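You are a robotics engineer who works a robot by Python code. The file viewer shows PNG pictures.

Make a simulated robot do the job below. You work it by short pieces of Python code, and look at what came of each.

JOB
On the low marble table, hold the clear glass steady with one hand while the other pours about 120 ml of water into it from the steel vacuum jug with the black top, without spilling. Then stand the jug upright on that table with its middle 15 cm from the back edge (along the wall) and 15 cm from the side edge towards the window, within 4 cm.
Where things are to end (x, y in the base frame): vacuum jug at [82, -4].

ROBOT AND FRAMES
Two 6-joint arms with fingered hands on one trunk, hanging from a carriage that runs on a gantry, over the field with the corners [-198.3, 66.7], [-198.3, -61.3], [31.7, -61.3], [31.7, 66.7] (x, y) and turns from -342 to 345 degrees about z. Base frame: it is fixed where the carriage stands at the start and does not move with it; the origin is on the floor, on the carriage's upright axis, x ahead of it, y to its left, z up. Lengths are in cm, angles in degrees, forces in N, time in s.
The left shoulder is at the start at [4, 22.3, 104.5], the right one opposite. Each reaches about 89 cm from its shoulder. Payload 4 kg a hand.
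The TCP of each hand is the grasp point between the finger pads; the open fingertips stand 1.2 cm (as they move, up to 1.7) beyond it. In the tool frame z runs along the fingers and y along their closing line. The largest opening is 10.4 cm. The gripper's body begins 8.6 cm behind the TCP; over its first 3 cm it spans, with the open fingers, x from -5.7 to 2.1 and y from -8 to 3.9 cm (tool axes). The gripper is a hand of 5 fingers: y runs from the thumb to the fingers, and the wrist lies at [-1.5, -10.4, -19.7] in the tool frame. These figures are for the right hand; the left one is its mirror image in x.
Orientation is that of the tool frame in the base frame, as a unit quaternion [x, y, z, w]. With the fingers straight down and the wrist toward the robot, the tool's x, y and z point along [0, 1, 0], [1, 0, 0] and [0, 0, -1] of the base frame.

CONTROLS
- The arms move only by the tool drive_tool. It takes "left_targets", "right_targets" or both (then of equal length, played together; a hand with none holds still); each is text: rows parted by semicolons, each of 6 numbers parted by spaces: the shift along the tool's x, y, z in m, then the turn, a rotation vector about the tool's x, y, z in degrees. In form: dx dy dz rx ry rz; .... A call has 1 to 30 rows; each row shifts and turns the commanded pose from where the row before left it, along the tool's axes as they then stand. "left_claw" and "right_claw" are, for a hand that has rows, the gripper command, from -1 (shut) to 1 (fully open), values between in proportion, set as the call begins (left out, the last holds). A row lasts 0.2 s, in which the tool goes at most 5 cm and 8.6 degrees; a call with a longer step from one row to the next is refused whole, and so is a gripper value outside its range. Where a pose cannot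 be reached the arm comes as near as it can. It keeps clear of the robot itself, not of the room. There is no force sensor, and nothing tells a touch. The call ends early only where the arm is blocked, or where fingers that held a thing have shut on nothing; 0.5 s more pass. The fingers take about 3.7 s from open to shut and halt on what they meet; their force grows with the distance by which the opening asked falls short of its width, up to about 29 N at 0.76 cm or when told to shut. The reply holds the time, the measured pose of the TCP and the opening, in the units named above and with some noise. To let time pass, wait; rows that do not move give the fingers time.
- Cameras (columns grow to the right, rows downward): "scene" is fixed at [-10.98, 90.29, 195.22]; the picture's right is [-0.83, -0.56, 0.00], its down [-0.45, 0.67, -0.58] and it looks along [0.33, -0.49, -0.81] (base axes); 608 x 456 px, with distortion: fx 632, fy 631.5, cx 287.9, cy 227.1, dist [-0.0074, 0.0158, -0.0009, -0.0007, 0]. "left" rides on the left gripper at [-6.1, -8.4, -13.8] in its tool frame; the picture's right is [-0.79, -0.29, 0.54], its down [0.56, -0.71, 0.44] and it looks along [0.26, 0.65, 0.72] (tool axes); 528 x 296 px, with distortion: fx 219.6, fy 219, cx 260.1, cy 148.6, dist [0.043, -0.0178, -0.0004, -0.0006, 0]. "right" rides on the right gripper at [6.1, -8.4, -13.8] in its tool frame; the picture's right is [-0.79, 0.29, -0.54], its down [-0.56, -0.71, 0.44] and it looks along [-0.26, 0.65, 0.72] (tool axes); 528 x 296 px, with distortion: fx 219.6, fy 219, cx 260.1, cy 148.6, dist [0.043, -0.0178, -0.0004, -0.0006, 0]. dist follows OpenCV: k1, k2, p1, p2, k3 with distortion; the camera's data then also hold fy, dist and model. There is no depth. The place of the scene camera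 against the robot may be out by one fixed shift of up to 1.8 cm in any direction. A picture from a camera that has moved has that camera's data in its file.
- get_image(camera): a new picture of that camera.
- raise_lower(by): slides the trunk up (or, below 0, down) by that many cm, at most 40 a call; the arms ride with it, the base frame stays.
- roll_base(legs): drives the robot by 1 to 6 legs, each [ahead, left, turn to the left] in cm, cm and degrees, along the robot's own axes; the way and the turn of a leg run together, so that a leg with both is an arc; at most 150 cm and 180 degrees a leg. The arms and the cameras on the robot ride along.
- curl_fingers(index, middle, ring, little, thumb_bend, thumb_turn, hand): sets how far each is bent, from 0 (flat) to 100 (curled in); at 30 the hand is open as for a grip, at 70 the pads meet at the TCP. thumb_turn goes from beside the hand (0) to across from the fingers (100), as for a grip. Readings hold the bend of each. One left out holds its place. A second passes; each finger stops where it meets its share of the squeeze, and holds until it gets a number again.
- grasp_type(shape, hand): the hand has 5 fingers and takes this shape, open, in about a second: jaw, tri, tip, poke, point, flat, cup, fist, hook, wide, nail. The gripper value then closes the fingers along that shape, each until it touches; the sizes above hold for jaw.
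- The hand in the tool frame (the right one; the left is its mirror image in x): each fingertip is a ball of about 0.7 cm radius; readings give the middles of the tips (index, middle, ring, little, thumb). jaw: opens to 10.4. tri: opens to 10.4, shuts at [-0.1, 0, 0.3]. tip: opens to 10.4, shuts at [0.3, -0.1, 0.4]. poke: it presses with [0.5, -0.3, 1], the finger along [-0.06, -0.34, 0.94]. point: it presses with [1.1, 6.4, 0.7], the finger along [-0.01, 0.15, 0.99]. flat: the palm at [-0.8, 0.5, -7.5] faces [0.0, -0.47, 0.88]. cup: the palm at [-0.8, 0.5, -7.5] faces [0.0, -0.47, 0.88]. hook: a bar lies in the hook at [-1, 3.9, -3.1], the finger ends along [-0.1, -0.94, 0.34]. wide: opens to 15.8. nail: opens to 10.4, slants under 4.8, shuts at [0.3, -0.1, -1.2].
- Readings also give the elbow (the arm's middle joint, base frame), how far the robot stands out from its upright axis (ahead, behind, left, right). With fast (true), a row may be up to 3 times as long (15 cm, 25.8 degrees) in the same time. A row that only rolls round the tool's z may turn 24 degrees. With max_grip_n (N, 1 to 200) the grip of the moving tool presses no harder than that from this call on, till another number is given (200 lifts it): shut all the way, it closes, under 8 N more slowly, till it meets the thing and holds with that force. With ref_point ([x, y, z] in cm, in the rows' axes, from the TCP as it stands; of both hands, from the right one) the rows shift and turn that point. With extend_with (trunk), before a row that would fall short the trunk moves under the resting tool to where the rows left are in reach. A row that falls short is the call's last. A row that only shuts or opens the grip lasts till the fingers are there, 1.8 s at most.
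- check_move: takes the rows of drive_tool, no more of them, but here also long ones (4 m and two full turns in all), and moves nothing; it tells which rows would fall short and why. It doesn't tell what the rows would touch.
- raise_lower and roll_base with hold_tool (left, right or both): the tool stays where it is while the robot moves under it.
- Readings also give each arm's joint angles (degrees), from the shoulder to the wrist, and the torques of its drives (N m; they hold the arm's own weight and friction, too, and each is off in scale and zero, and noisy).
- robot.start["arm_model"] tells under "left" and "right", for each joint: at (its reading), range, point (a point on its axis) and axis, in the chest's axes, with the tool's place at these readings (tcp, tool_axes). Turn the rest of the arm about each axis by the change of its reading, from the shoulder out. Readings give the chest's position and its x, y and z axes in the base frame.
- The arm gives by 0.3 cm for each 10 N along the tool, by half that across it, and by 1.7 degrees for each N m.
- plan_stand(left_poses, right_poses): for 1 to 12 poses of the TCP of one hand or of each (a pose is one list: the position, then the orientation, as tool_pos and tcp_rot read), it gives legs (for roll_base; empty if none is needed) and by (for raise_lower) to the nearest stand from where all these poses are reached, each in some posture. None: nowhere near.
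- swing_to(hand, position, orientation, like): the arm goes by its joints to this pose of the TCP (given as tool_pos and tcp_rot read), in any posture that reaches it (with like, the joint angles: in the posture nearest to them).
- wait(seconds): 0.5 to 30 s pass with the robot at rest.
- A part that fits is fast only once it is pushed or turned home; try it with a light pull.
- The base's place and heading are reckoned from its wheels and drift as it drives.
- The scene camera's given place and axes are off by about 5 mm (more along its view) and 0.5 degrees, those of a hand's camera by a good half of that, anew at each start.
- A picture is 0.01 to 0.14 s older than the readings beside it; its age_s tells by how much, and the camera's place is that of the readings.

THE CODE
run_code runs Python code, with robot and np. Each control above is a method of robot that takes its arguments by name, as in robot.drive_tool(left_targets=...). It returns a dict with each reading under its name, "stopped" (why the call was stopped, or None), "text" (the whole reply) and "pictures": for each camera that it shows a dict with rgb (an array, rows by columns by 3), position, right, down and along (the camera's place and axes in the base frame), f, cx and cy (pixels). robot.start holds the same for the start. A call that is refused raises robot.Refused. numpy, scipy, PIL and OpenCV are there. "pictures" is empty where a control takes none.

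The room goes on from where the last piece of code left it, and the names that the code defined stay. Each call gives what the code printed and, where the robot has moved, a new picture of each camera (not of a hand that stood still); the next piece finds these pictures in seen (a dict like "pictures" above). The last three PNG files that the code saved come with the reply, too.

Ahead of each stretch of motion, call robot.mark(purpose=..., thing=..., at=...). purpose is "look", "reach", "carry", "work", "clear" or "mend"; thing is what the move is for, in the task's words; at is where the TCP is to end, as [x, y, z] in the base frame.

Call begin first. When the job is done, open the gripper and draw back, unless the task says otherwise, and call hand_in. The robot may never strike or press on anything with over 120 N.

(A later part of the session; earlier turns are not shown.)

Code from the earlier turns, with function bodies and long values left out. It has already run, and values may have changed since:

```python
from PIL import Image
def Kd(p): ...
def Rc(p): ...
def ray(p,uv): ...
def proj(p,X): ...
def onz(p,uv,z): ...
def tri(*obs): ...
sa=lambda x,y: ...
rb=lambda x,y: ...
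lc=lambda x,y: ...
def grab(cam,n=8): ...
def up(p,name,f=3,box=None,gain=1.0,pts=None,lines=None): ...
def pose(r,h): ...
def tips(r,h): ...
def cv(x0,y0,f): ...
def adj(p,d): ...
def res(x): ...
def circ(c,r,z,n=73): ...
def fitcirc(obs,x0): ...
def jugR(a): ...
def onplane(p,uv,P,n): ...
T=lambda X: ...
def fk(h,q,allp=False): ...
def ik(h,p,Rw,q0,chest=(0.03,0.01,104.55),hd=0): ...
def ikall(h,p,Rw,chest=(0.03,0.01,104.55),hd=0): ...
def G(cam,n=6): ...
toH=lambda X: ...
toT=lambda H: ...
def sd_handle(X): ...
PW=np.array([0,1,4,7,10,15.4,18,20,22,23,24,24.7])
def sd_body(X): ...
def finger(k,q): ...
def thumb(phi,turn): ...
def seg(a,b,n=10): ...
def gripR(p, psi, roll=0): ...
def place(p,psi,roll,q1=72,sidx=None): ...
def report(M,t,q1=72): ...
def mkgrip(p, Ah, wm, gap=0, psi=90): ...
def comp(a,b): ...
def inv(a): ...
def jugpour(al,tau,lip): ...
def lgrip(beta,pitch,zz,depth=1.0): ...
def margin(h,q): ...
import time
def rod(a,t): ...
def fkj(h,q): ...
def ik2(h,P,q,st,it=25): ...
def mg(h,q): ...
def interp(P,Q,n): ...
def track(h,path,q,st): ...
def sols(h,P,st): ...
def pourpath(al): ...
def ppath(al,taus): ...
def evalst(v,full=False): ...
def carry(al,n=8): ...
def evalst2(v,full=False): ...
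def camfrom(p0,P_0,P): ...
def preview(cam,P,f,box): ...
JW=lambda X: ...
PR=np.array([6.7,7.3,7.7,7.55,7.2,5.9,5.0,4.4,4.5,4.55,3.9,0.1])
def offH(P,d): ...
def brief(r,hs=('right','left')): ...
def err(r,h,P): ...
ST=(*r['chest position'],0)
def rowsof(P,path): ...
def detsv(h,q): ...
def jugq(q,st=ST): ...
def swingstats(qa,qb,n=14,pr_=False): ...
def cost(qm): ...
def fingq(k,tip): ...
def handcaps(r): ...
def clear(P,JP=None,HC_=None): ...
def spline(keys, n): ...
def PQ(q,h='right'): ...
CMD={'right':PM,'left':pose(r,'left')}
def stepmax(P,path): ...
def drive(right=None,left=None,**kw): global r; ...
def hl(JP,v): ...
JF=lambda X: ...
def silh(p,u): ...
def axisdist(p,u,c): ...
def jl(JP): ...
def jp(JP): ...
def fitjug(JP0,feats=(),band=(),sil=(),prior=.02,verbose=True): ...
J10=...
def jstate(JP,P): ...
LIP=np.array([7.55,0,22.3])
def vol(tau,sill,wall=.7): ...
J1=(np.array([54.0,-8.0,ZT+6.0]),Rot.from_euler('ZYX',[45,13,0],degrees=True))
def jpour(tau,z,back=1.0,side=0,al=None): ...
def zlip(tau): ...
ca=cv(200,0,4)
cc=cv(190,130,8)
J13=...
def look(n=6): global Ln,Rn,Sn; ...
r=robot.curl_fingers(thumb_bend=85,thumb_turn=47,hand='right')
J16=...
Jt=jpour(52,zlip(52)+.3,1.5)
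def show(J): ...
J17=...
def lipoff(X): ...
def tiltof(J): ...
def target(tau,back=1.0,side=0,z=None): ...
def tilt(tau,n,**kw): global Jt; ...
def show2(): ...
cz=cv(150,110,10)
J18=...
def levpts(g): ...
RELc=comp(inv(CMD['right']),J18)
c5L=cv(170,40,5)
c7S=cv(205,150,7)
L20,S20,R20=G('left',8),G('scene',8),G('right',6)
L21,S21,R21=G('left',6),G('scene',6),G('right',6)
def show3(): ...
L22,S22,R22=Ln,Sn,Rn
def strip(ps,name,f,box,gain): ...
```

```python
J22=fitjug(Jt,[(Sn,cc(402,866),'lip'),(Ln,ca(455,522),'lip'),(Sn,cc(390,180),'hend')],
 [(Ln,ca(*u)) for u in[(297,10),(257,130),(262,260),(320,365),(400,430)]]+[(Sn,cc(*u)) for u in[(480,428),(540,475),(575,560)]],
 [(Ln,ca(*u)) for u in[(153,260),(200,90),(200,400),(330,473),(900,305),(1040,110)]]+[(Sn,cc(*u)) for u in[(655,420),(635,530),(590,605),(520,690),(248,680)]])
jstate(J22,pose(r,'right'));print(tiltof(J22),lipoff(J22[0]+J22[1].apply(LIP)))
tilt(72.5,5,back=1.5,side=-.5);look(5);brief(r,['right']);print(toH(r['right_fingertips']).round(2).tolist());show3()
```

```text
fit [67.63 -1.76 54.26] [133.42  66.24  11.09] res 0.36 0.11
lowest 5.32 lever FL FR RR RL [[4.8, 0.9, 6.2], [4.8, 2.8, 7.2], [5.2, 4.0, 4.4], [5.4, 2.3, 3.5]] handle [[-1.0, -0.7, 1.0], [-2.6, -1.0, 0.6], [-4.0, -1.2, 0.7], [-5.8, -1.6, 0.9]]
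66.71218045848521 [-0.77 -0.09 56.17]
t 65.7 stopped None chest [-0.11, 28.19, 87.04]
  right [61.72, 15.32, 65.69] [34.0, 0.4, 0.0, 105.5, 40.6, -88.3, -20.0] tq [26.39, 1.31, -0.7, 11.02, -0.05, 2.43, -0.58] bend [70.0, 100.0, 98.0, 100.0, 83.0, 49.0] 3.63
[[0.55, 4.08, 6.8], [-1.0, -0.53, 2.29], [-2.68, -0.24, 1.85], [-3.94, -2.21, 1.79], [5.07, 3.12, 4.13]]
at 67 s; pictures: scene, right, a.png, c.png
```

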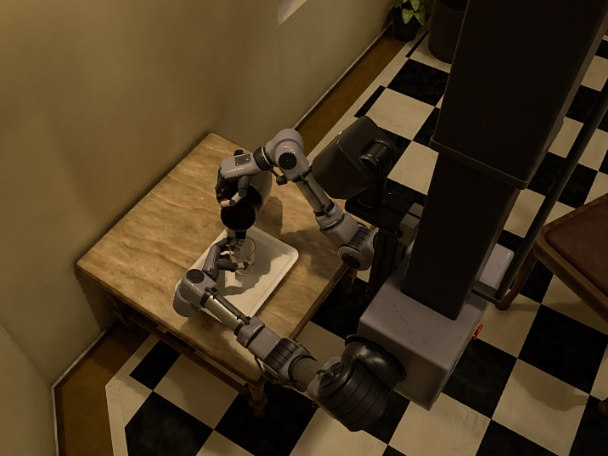

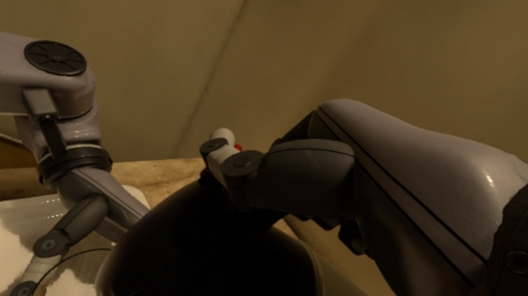

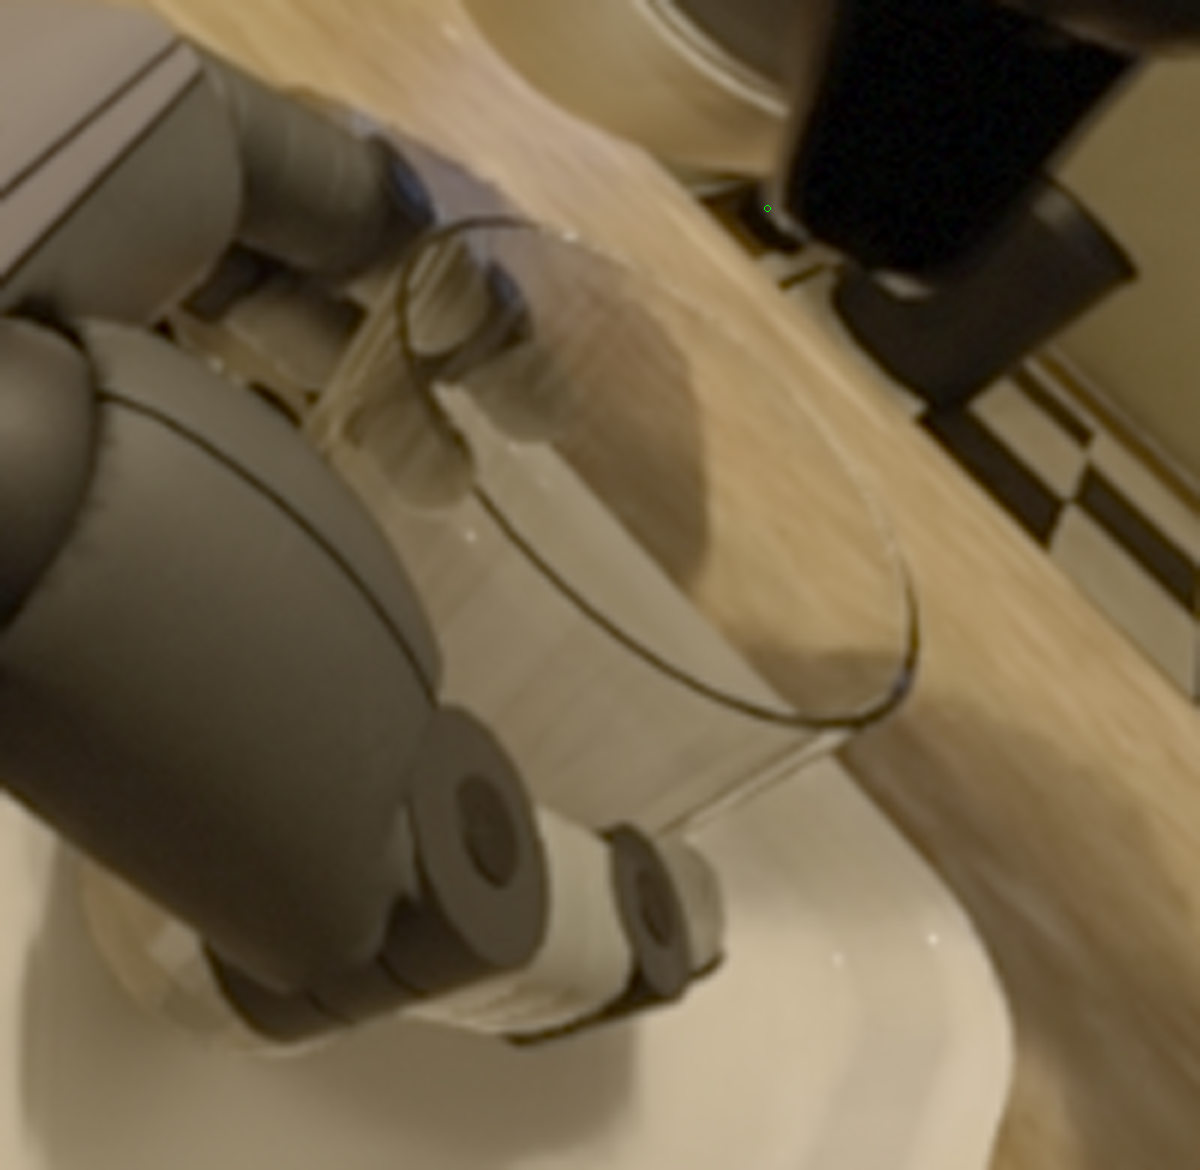

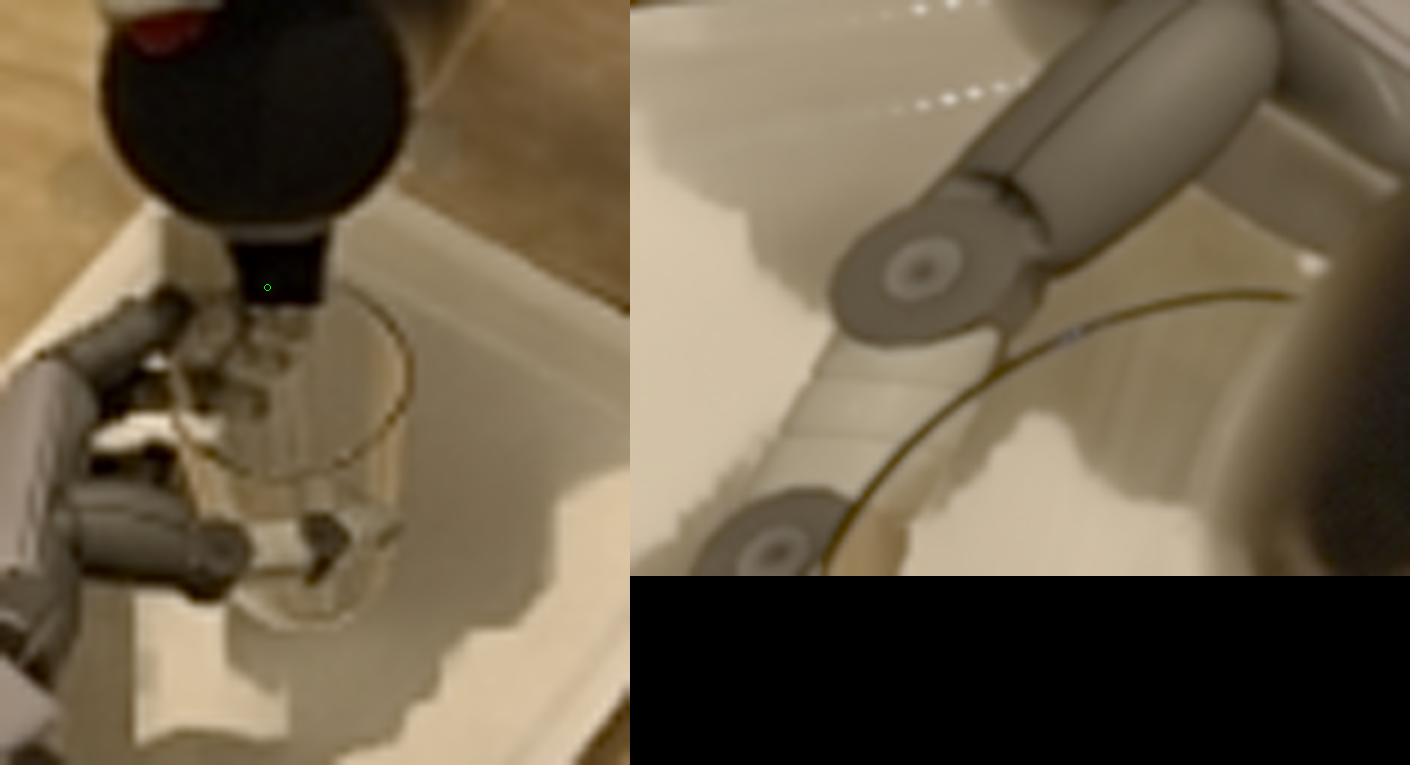

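```python
look(6);L23,S23,R23=Ln,Sn,Rn
tilt(75.5,5,back=1.8,side=-.8);time.sleep(3);look(5);brief(r,['right']);print(toH(r['right_fingertips']).round(2).tolist());show3()
```

```text
t 68.3 stopped None chest [-0.11, 28.18, 87.04]
  right [61.8, 15.58, 66.04] [34.2, -1.6, 0.0, 106.2, 37.1, -88.9, -22.4] tq [25.47, -0.32, 0.47, 10.86, -0.06, 2.46, -0.58] bend [70.0, 100.0, 98.0, 100.0, 84.0, 49.0] 3.64
[[0.55, 4.08, 6.8], [-1.0, -0.53, 2.29], [-2.68, -0.24, 1.85], [-3.94, -2.21, 1.79], [5.07, 3.12, 4.13]]
at 71 s; pictures: scene, right, a.png, c.png
```

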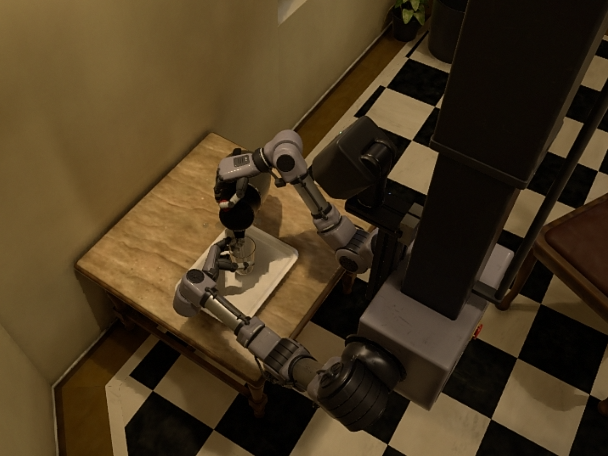

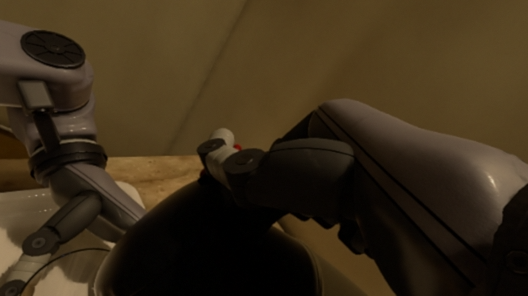

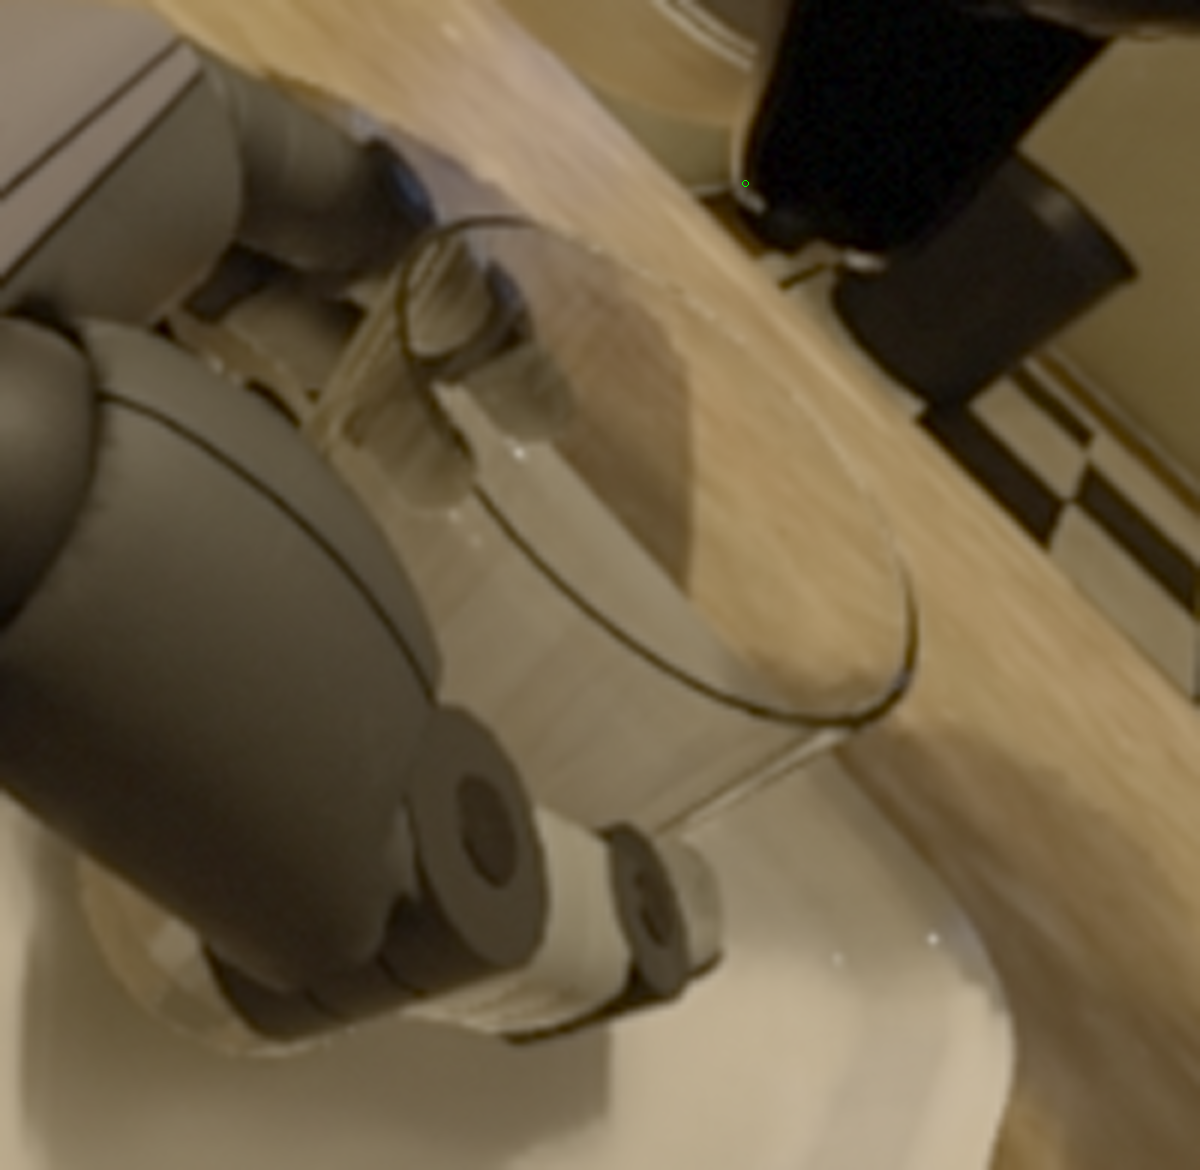

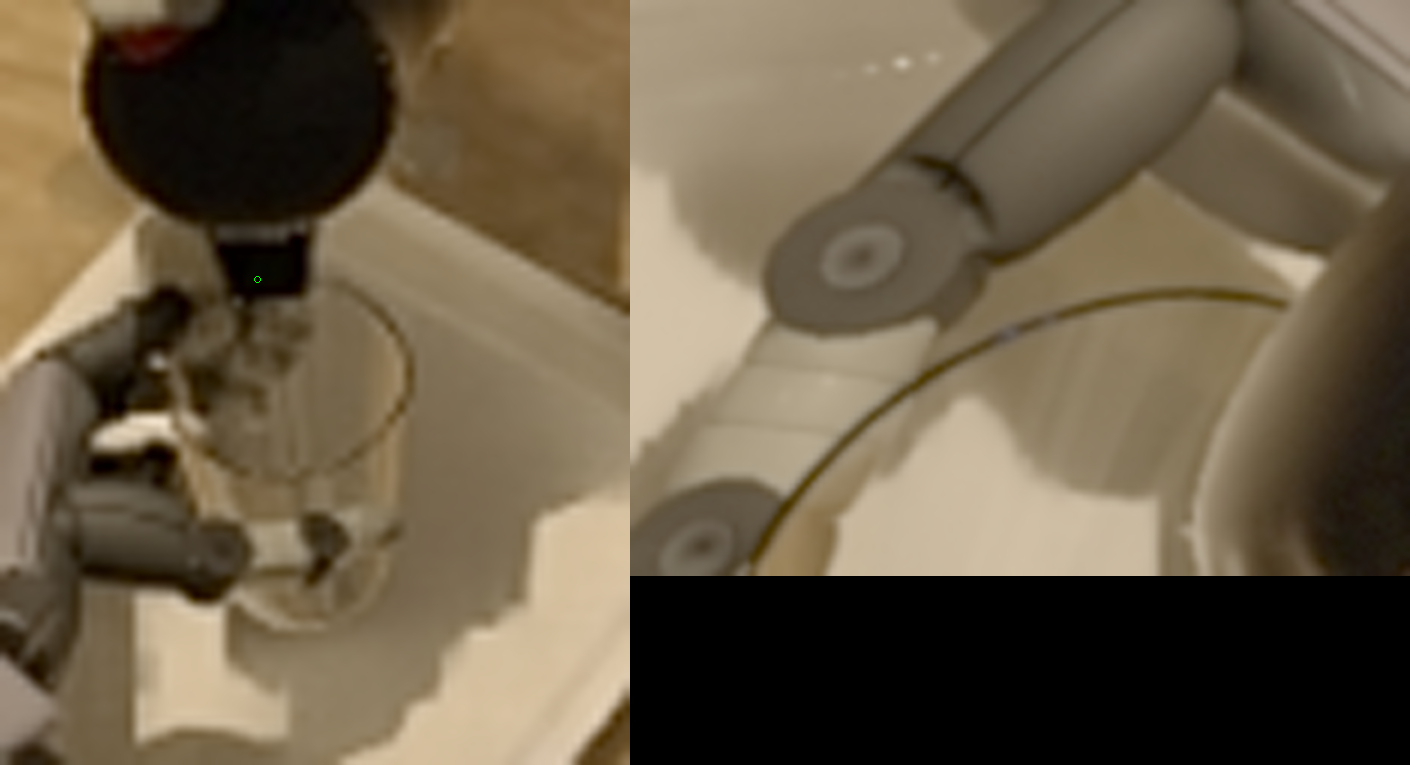

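```python
L24,S24,R24=Ln,Sn,Rn
tilt(78.5,5,back=1.8,side=-.6);look(4);brief(r,['right']);print(toH(r['right_fingertips']).round(2).tolist());show3()
```

```text
t 72.2 stopped None chest [-0.1, 28.19, 87.04]
  right [61.26, 16.09, 66.18] [33.6, -3.9, 0.0, 108.2, 33.3, -90.3, -24.5] tq [26.02, -0.16, 0.24, 10.53, -0.18, 2.53, -0.66] bend [70.0, 100.0, 98.0, 100.0, 82.0, 49.0] 3.65
[[0.55, 4.08, 6.8], [-1.0, -0.53, 2.29], [-2.68, -0.24, 1.85], [-3.94, -2.21, 1.79], [5.07, 3.12, 4.13]]
at 73 s; pictures: scene, right, a.png, c.png
```

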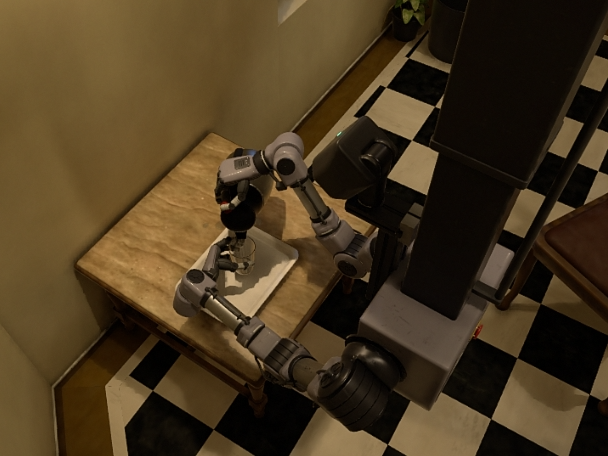

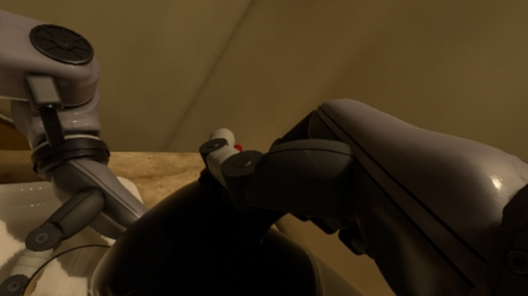

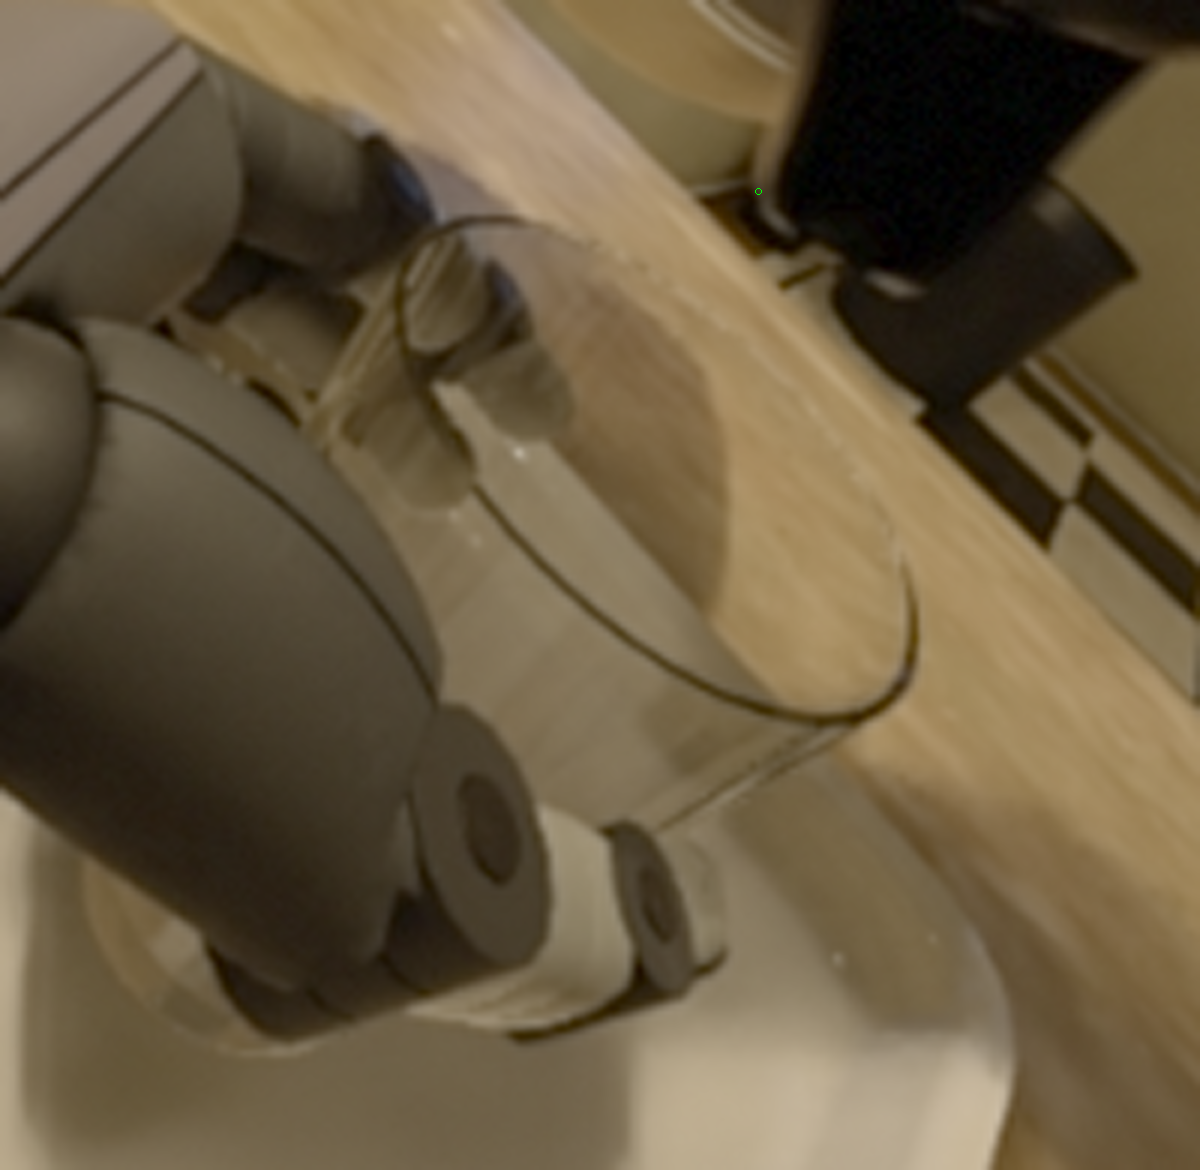

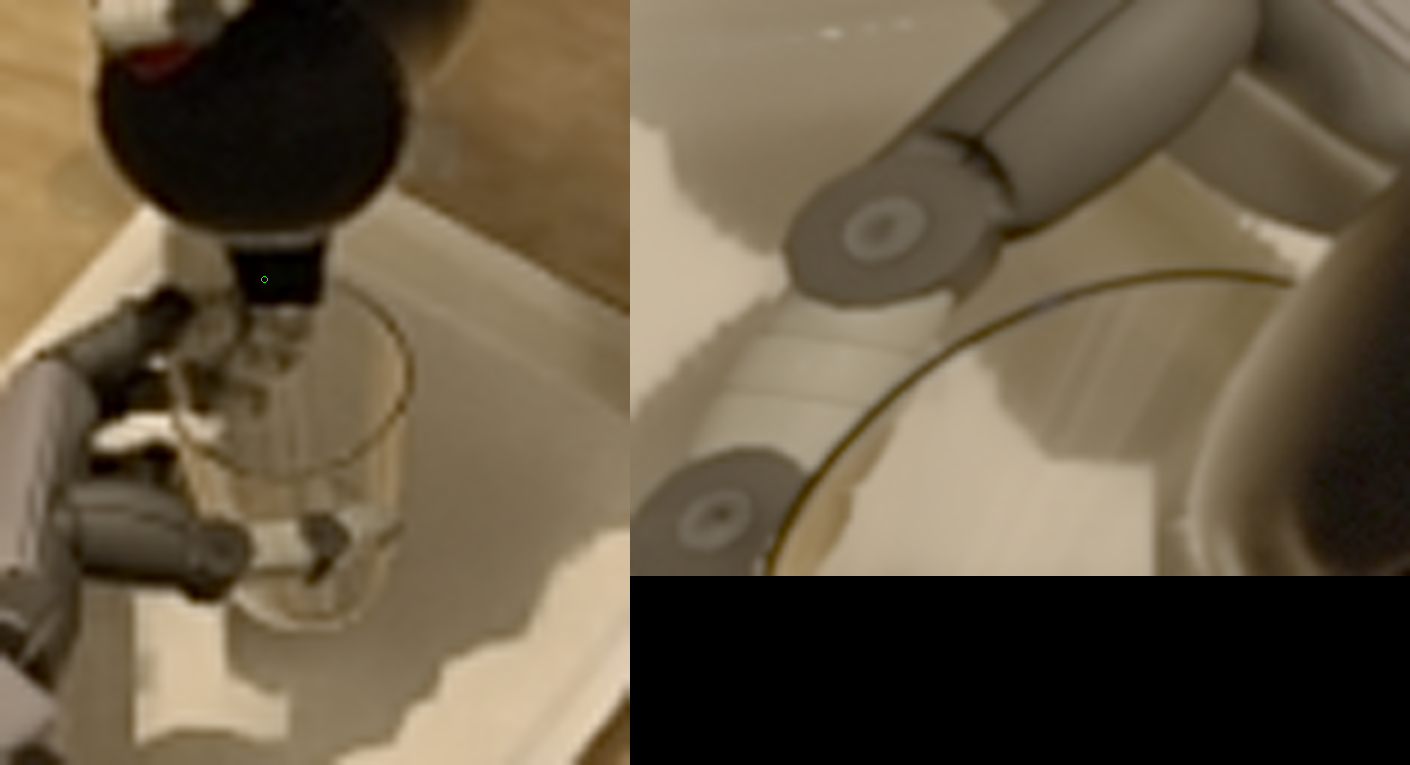

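```python
look(4);L25,S25,R25=Ln,Sn,Rn
up(Ln,'b.png',4,(175,90,375,285),1.7)
print(robot.check_move(right_targets=rowsof(CMD['right'],[comp(target(t,back=2,side=-.8),inv(RELc)) for t in(82,85,88,91,94,97,100)]))['text'][:200])
tilt(81.5,5,back=2.0,side=-.8);look(4);brief(r,['right']);print(toH(r['right_fingertips']).round(2).tolist());show3()
```

```text
right hand would fall short: row 5, 6, 7 (row 5: the arm would meet the robot's body; short by 0.7 cm and 3.0 degrees; another posture of the arm reaches the last pose; with extend_with the robot look
t 76.0 stopped None chest [-0.11, 28.19, 87.04]
  right [61.22, 16.51, 66.39] [33.7, -6.6, 0.0, 108.9, 29.1, -91.1, -27.6] tq [25.87, -0.55, 0.06, 10.65, -0.12, 2.59, -0.72] bend [70.0, 100.0, 98.0, 100.0, 84.0, 48.0] 3.67
[[0.55, 4.08, 6.8], [-1.0, -0.53, 2.29], [-2.73, -0.26, 1.93], [-3.94, -2.21, 1.79], [5.07, 3.12, 4.13]]
at 76 s; pictures: scene, right, b.png, a.png, c.png
```

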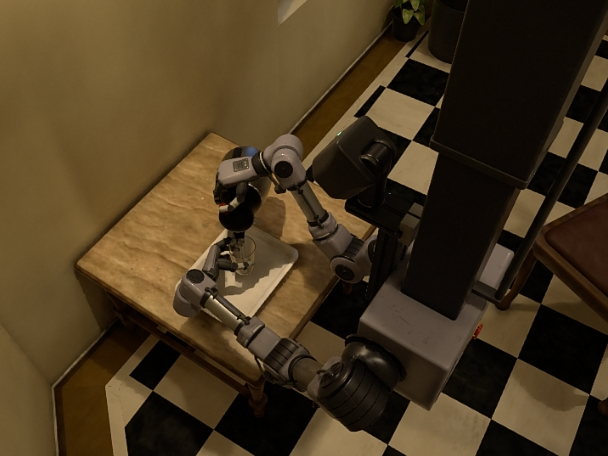

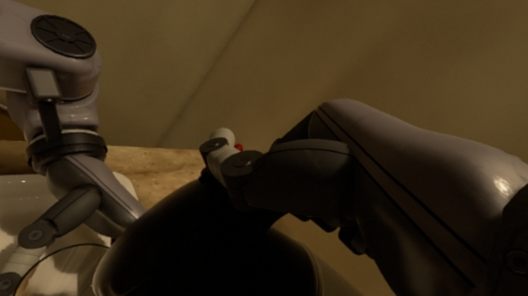

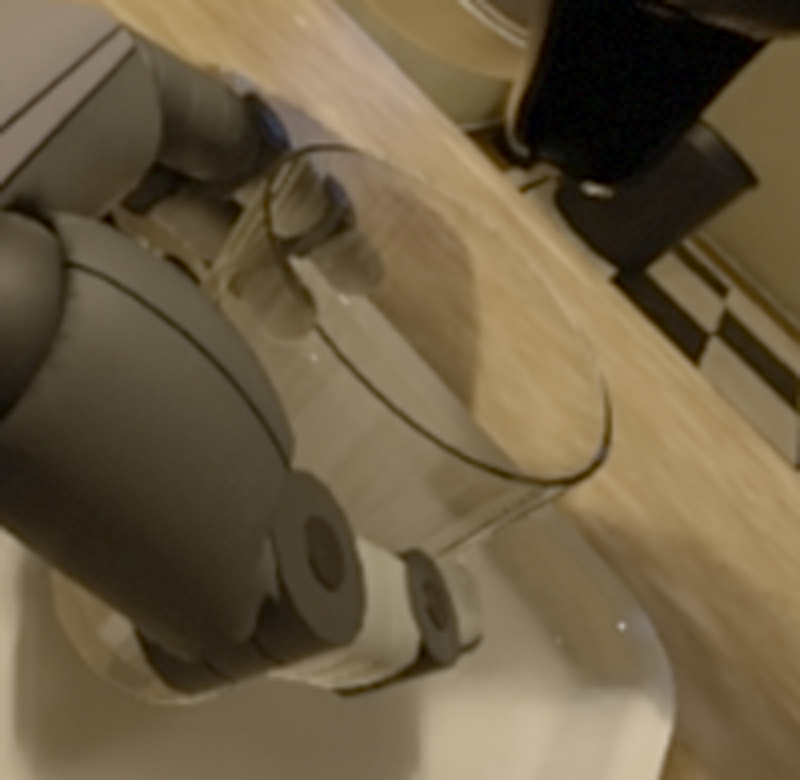

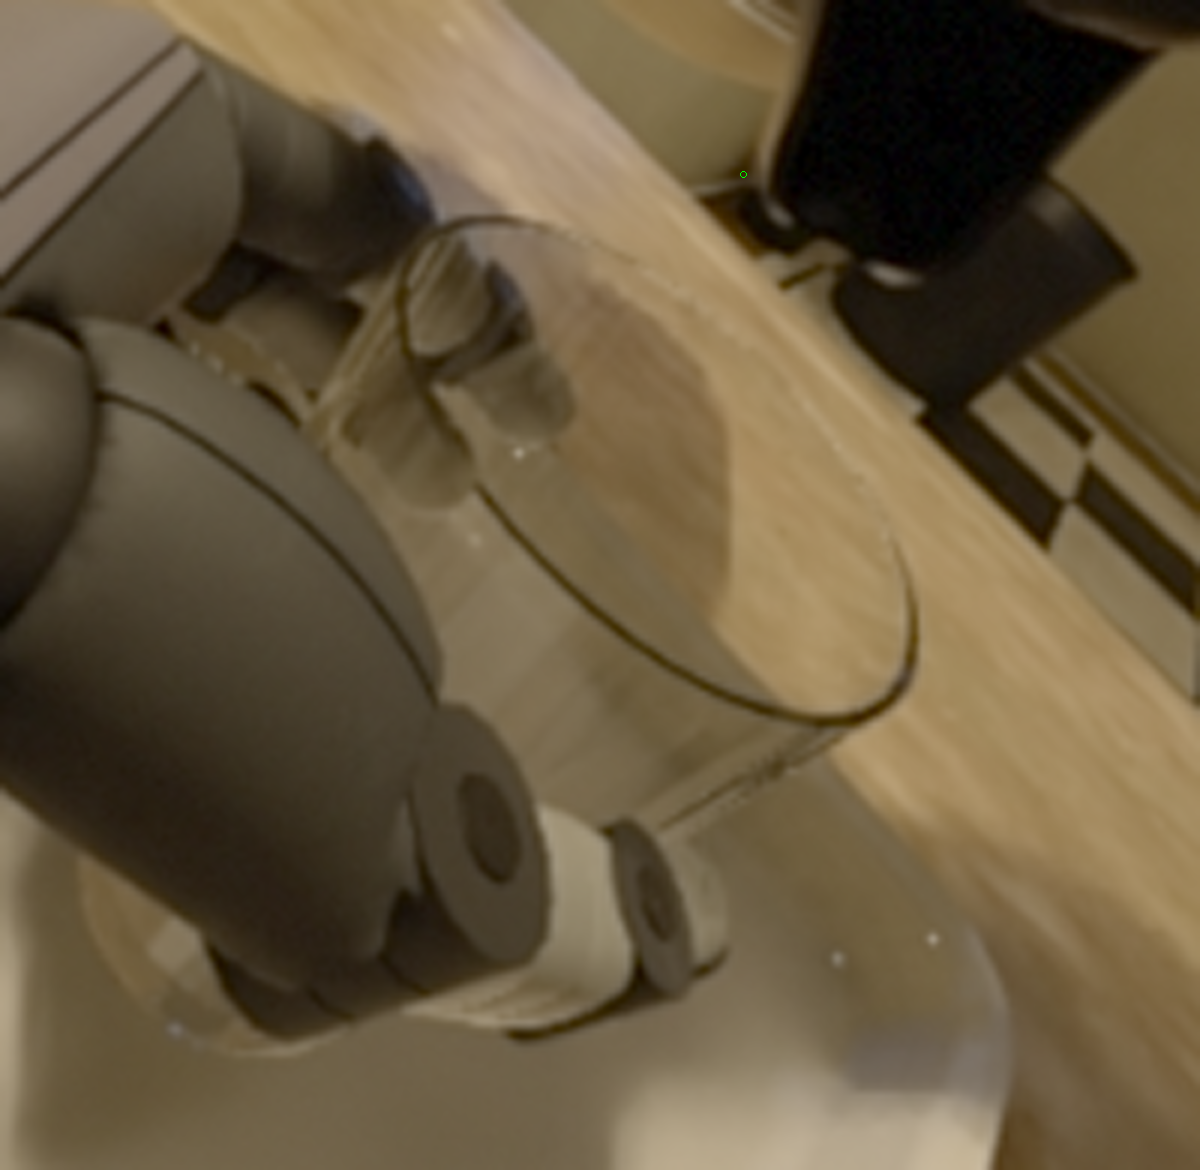

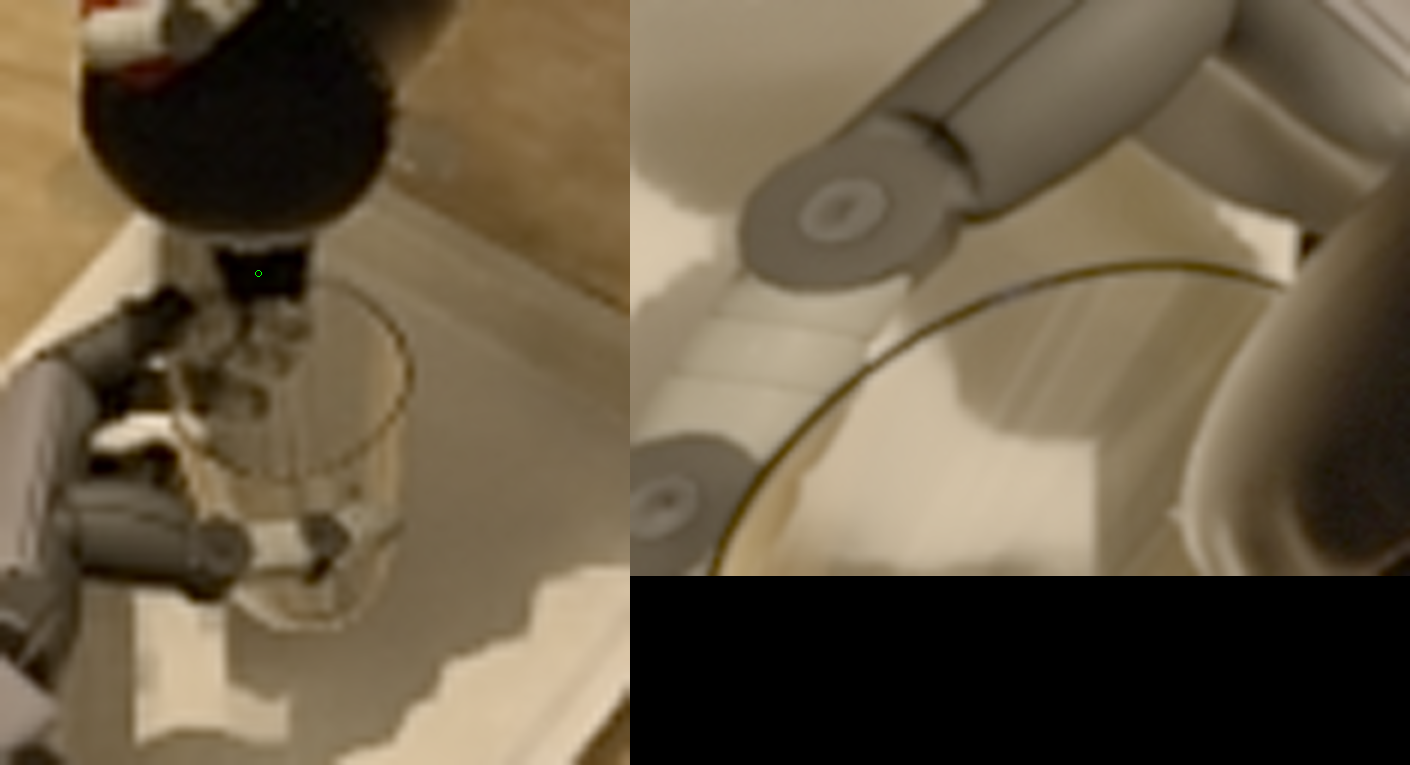

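```python
look(8);L26,S26,R26=Ln,Sn,Rn
up(Rn,'b.png',10,(150,110,290,230),3.0,pts=tips(r,'right'))
up(Ln,'a.png',4,(200,0,528,296),2.2)
up(Sn,'c.png',8,(190,130,330,290),1.8)
```

```text
at 76 s; pictures: b.png, a.png, c.png
```

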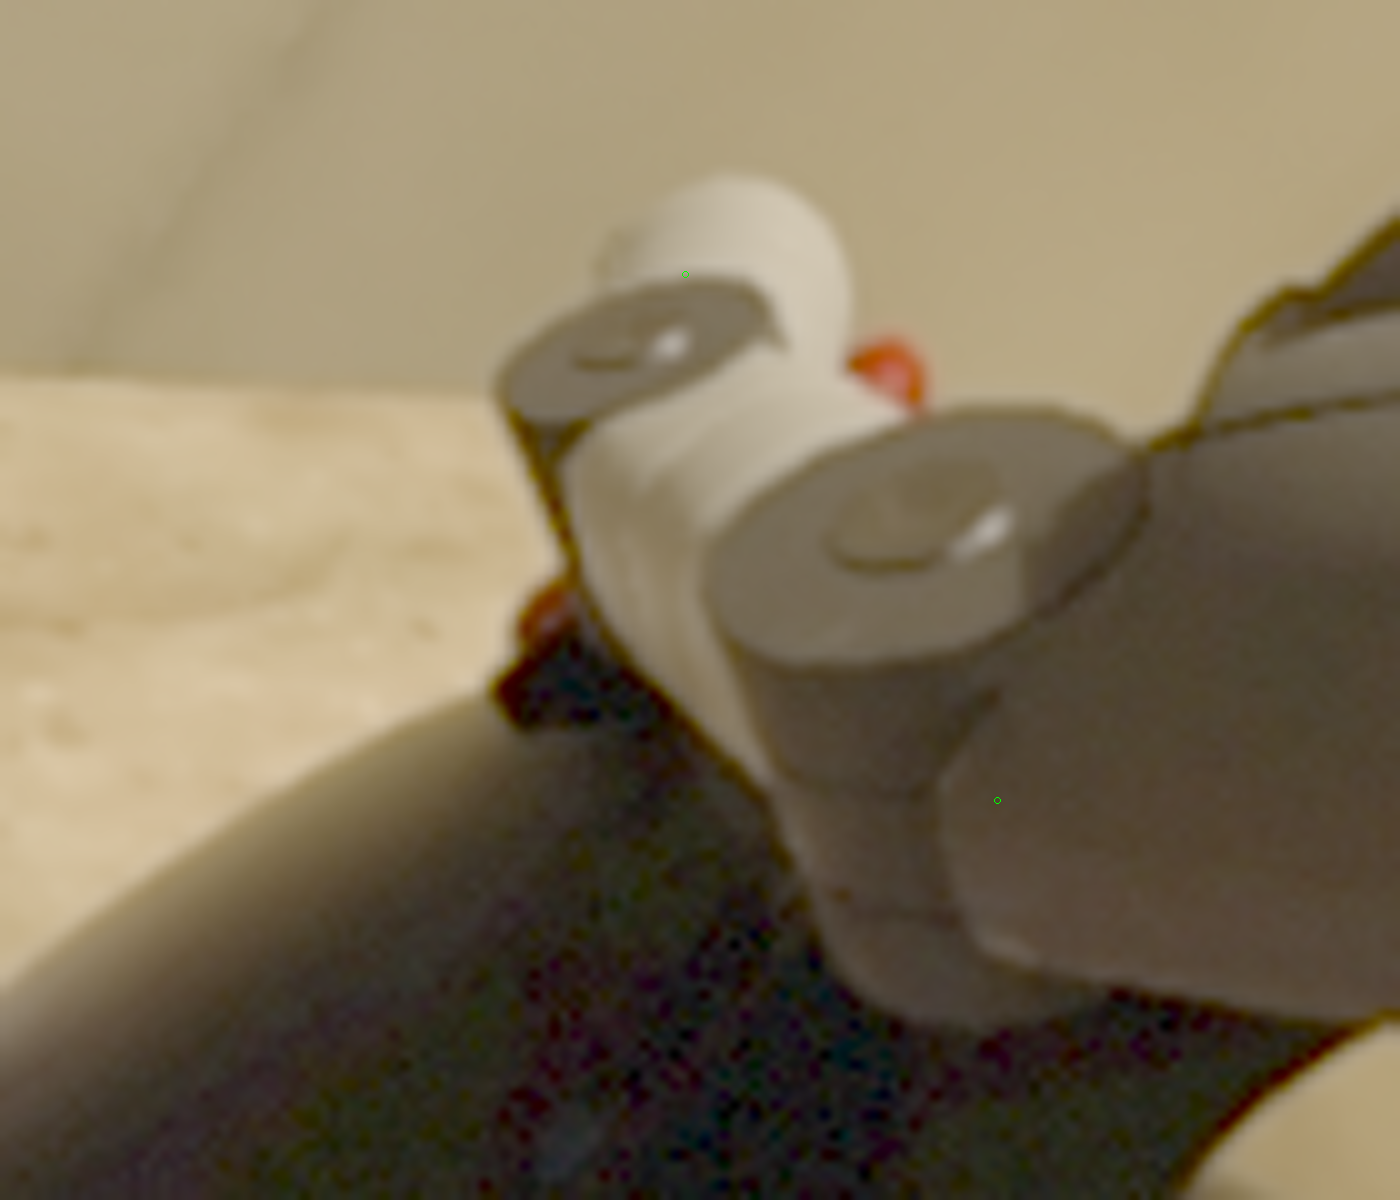

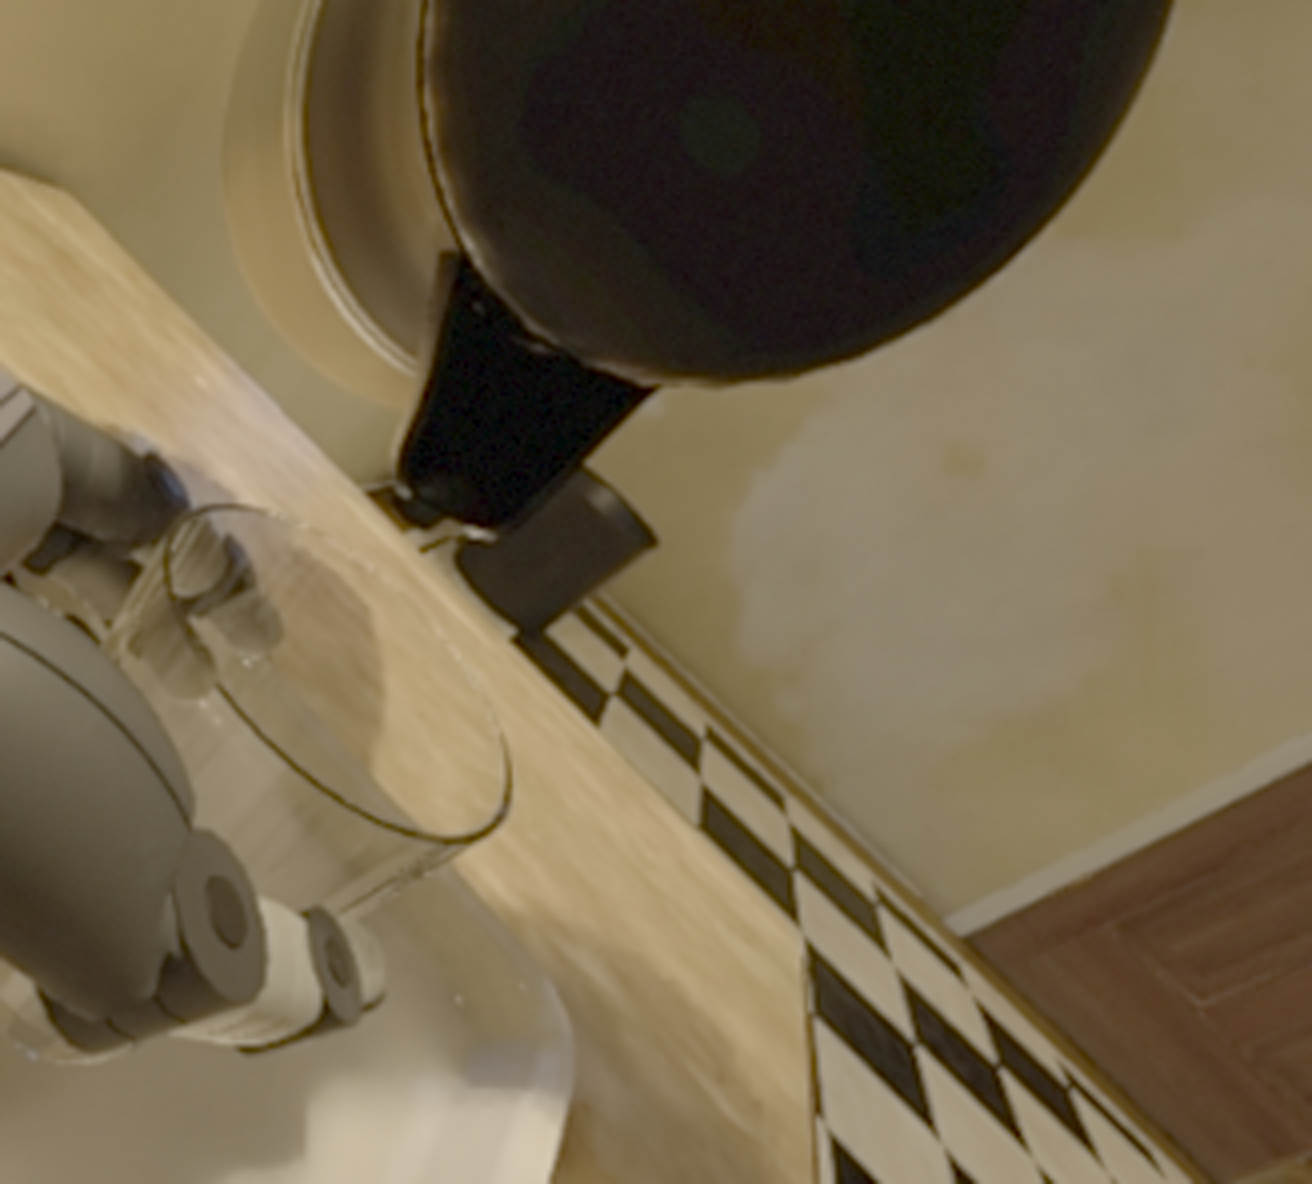

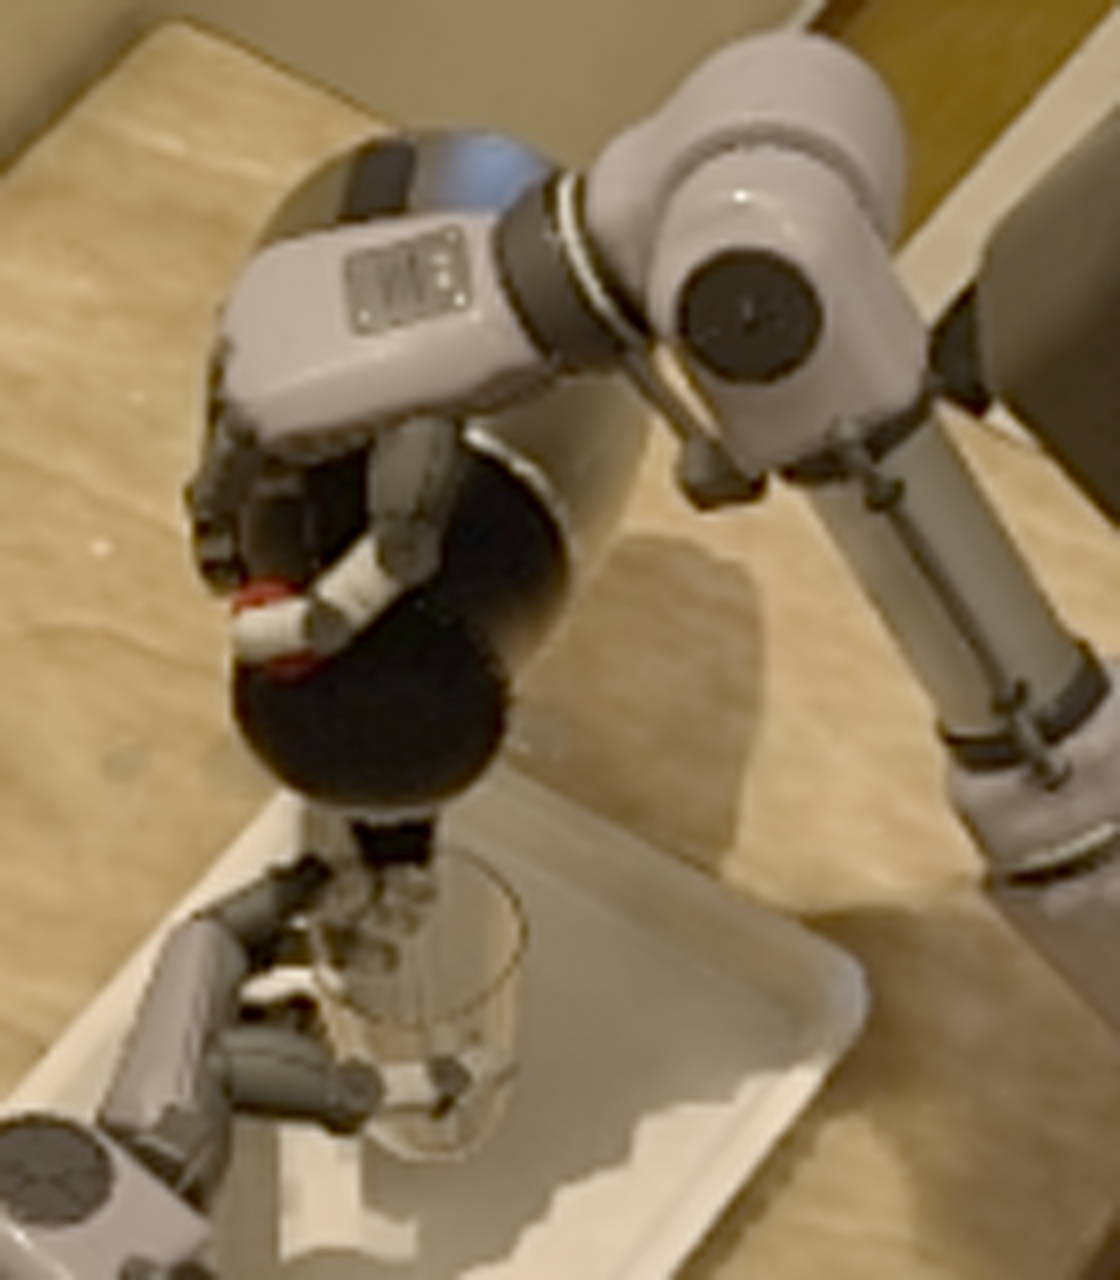

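```python
J26=fitjug(Jt,[(Rn,cz(490,688),'lugF'),(Sn,cc(394,862),'lip'),(Ln,ca(440,518),'lip')],
 [(Ln,ca(*u)) for u in[(310,10),(292,130),(305,245),(345,315),(405,365)]]+[(Sn,cc(*u)) for u in[(475,435),(535,478),(570,560)]],
 [(Rn,cz(*u)) for u in[(10,985),(200,842),(400,722)]]+[(Ln,ca(*u)) for u in[(222,170),(250,30),(270,320),(380,403),(940,312),(1120,115)]]+[(Sn,cc(*u)) for u in[(648,420),(610,530),(450,128),(300,185),(545,158),(510,715),(232,700)]])
jstate(J26,pose(r,'right'));print(tiltof(J26),lipoff(J26[0]+J26[1].apply(LIP)))
up(Rn,'b.png',7,(150,110,290,230),3.0,lines=[J26[0]+J26[1].apply(levpts(g)) for g in(0,15,30)])
DATA=[([-4.5,11.2,117.3,-49.1,-49.5,131.1],J10,[-2.63,2.46,.79]),([2.4,22.4,120.3,-15.6,-47.8,112.7],J1,[-2.19,3.25,.71]),([38.7,13.8,94.6,63.3,-80.7,8.5],J13,[.93,2.65,.18]),([38.5,13.9,94.7,63.5,-80.4,8.4],J16,[.99,2.57,.27]),
([36.3,13.9,97.6,64.9,-81.6,-5.9],J17,[.84,2.59,-.12]),([36.1,9,97.6,57.7,-82.6,-9.8],J18,[.7,2.34,-.24]),([34.1,2.3,104.1,43.8,-86.6,-18],J22,[.13,2.36,-.46]),([33.7,-6.6,108.9,29.1,-91.1,-27.6],J26,[-.12,2.59,-.72])]
gg=np.mgrid[-7.5:7.5:.3,-7.5:7.5:.3,1.2:22:.3].reshape(3,-1).T;gg=gg[np.hypot(gg[:,0],gg[:,1])<np.interp(gg[:,2],PW,PR)-.7]
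for V,slosh in((0,0),(250,1),(450,1),(700,1),(900,1)):
    rowsA=[];rhs=[]
    for q,J,tq in DATA:
        a,b,Pj,A=fkj('right',np.array(q,float));Pj=Pj+ST[:3]
        arm=lambda X:np.cross(A[5],X-Pj[5])[2]/100
        W=J[0]+J[1].apply(gg);wc=W[np.argsort(W[:,2])[:max(1,int(V/.027))]].mean(0)
        rowsA.append([arm(J[0]),arm(J[0]+J[1].apply([0,0,1]))-arm(J[0])]);rhs.append(tq[2]-V*.00981*arm(wc))
    co,*_=np.linalg.lstsq(np.array(rowsA),np.array(rhs),rcond=None);print(V,'empty N',co[0].round(1),'w',(co[1]/co[0]).round(1),np.array(rowsA)@co-rhs)
```

```text
fit [67.35 -2.11 58.73] [138.29  77.22  18.07] res 0.2 0.11
lowest 9.39 lever FL FR RR RL [[4.6, 0.8, 6.0], [4.5, 2.8, 7.0], [4.9, 4.0, 4.1], [5.1, 2.3, 3.3]] handle [[-1.0, -0.9, 0.9], [-2.6, -1.3, 0.5], [-4.0, -1.6, 0.6], [-5.8, -1.9, 0.9]]
77.85821183795859 [-0.99 -0.4  56.06]
0 empty N 11.4 w 9.6 [-0.03  0.06 -0.02 -0.05 -0.    0.03  0.    0.01]
250 empty N 8.7 w 10.4 [-0.03  0.06 -0.01 -0.04 -0.01  0.03 -0.    0.01]
450 empty N 7.0 w 11.4 [-0.03  0.06 -0.01 -0.04 -0.01  0.03 -0.    0.01]
700 empty N 4.8 w 13.4 [-0.02  0.07 -0.03 -0.05 -0.01  0.02 -0.    0.03]
900 empty N 3.1 w 16.9 [-0.01  0.08 -0.04 -0.06 -0.02  0.02  0.    0.04]
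at 76 s; pictures: b.png
```

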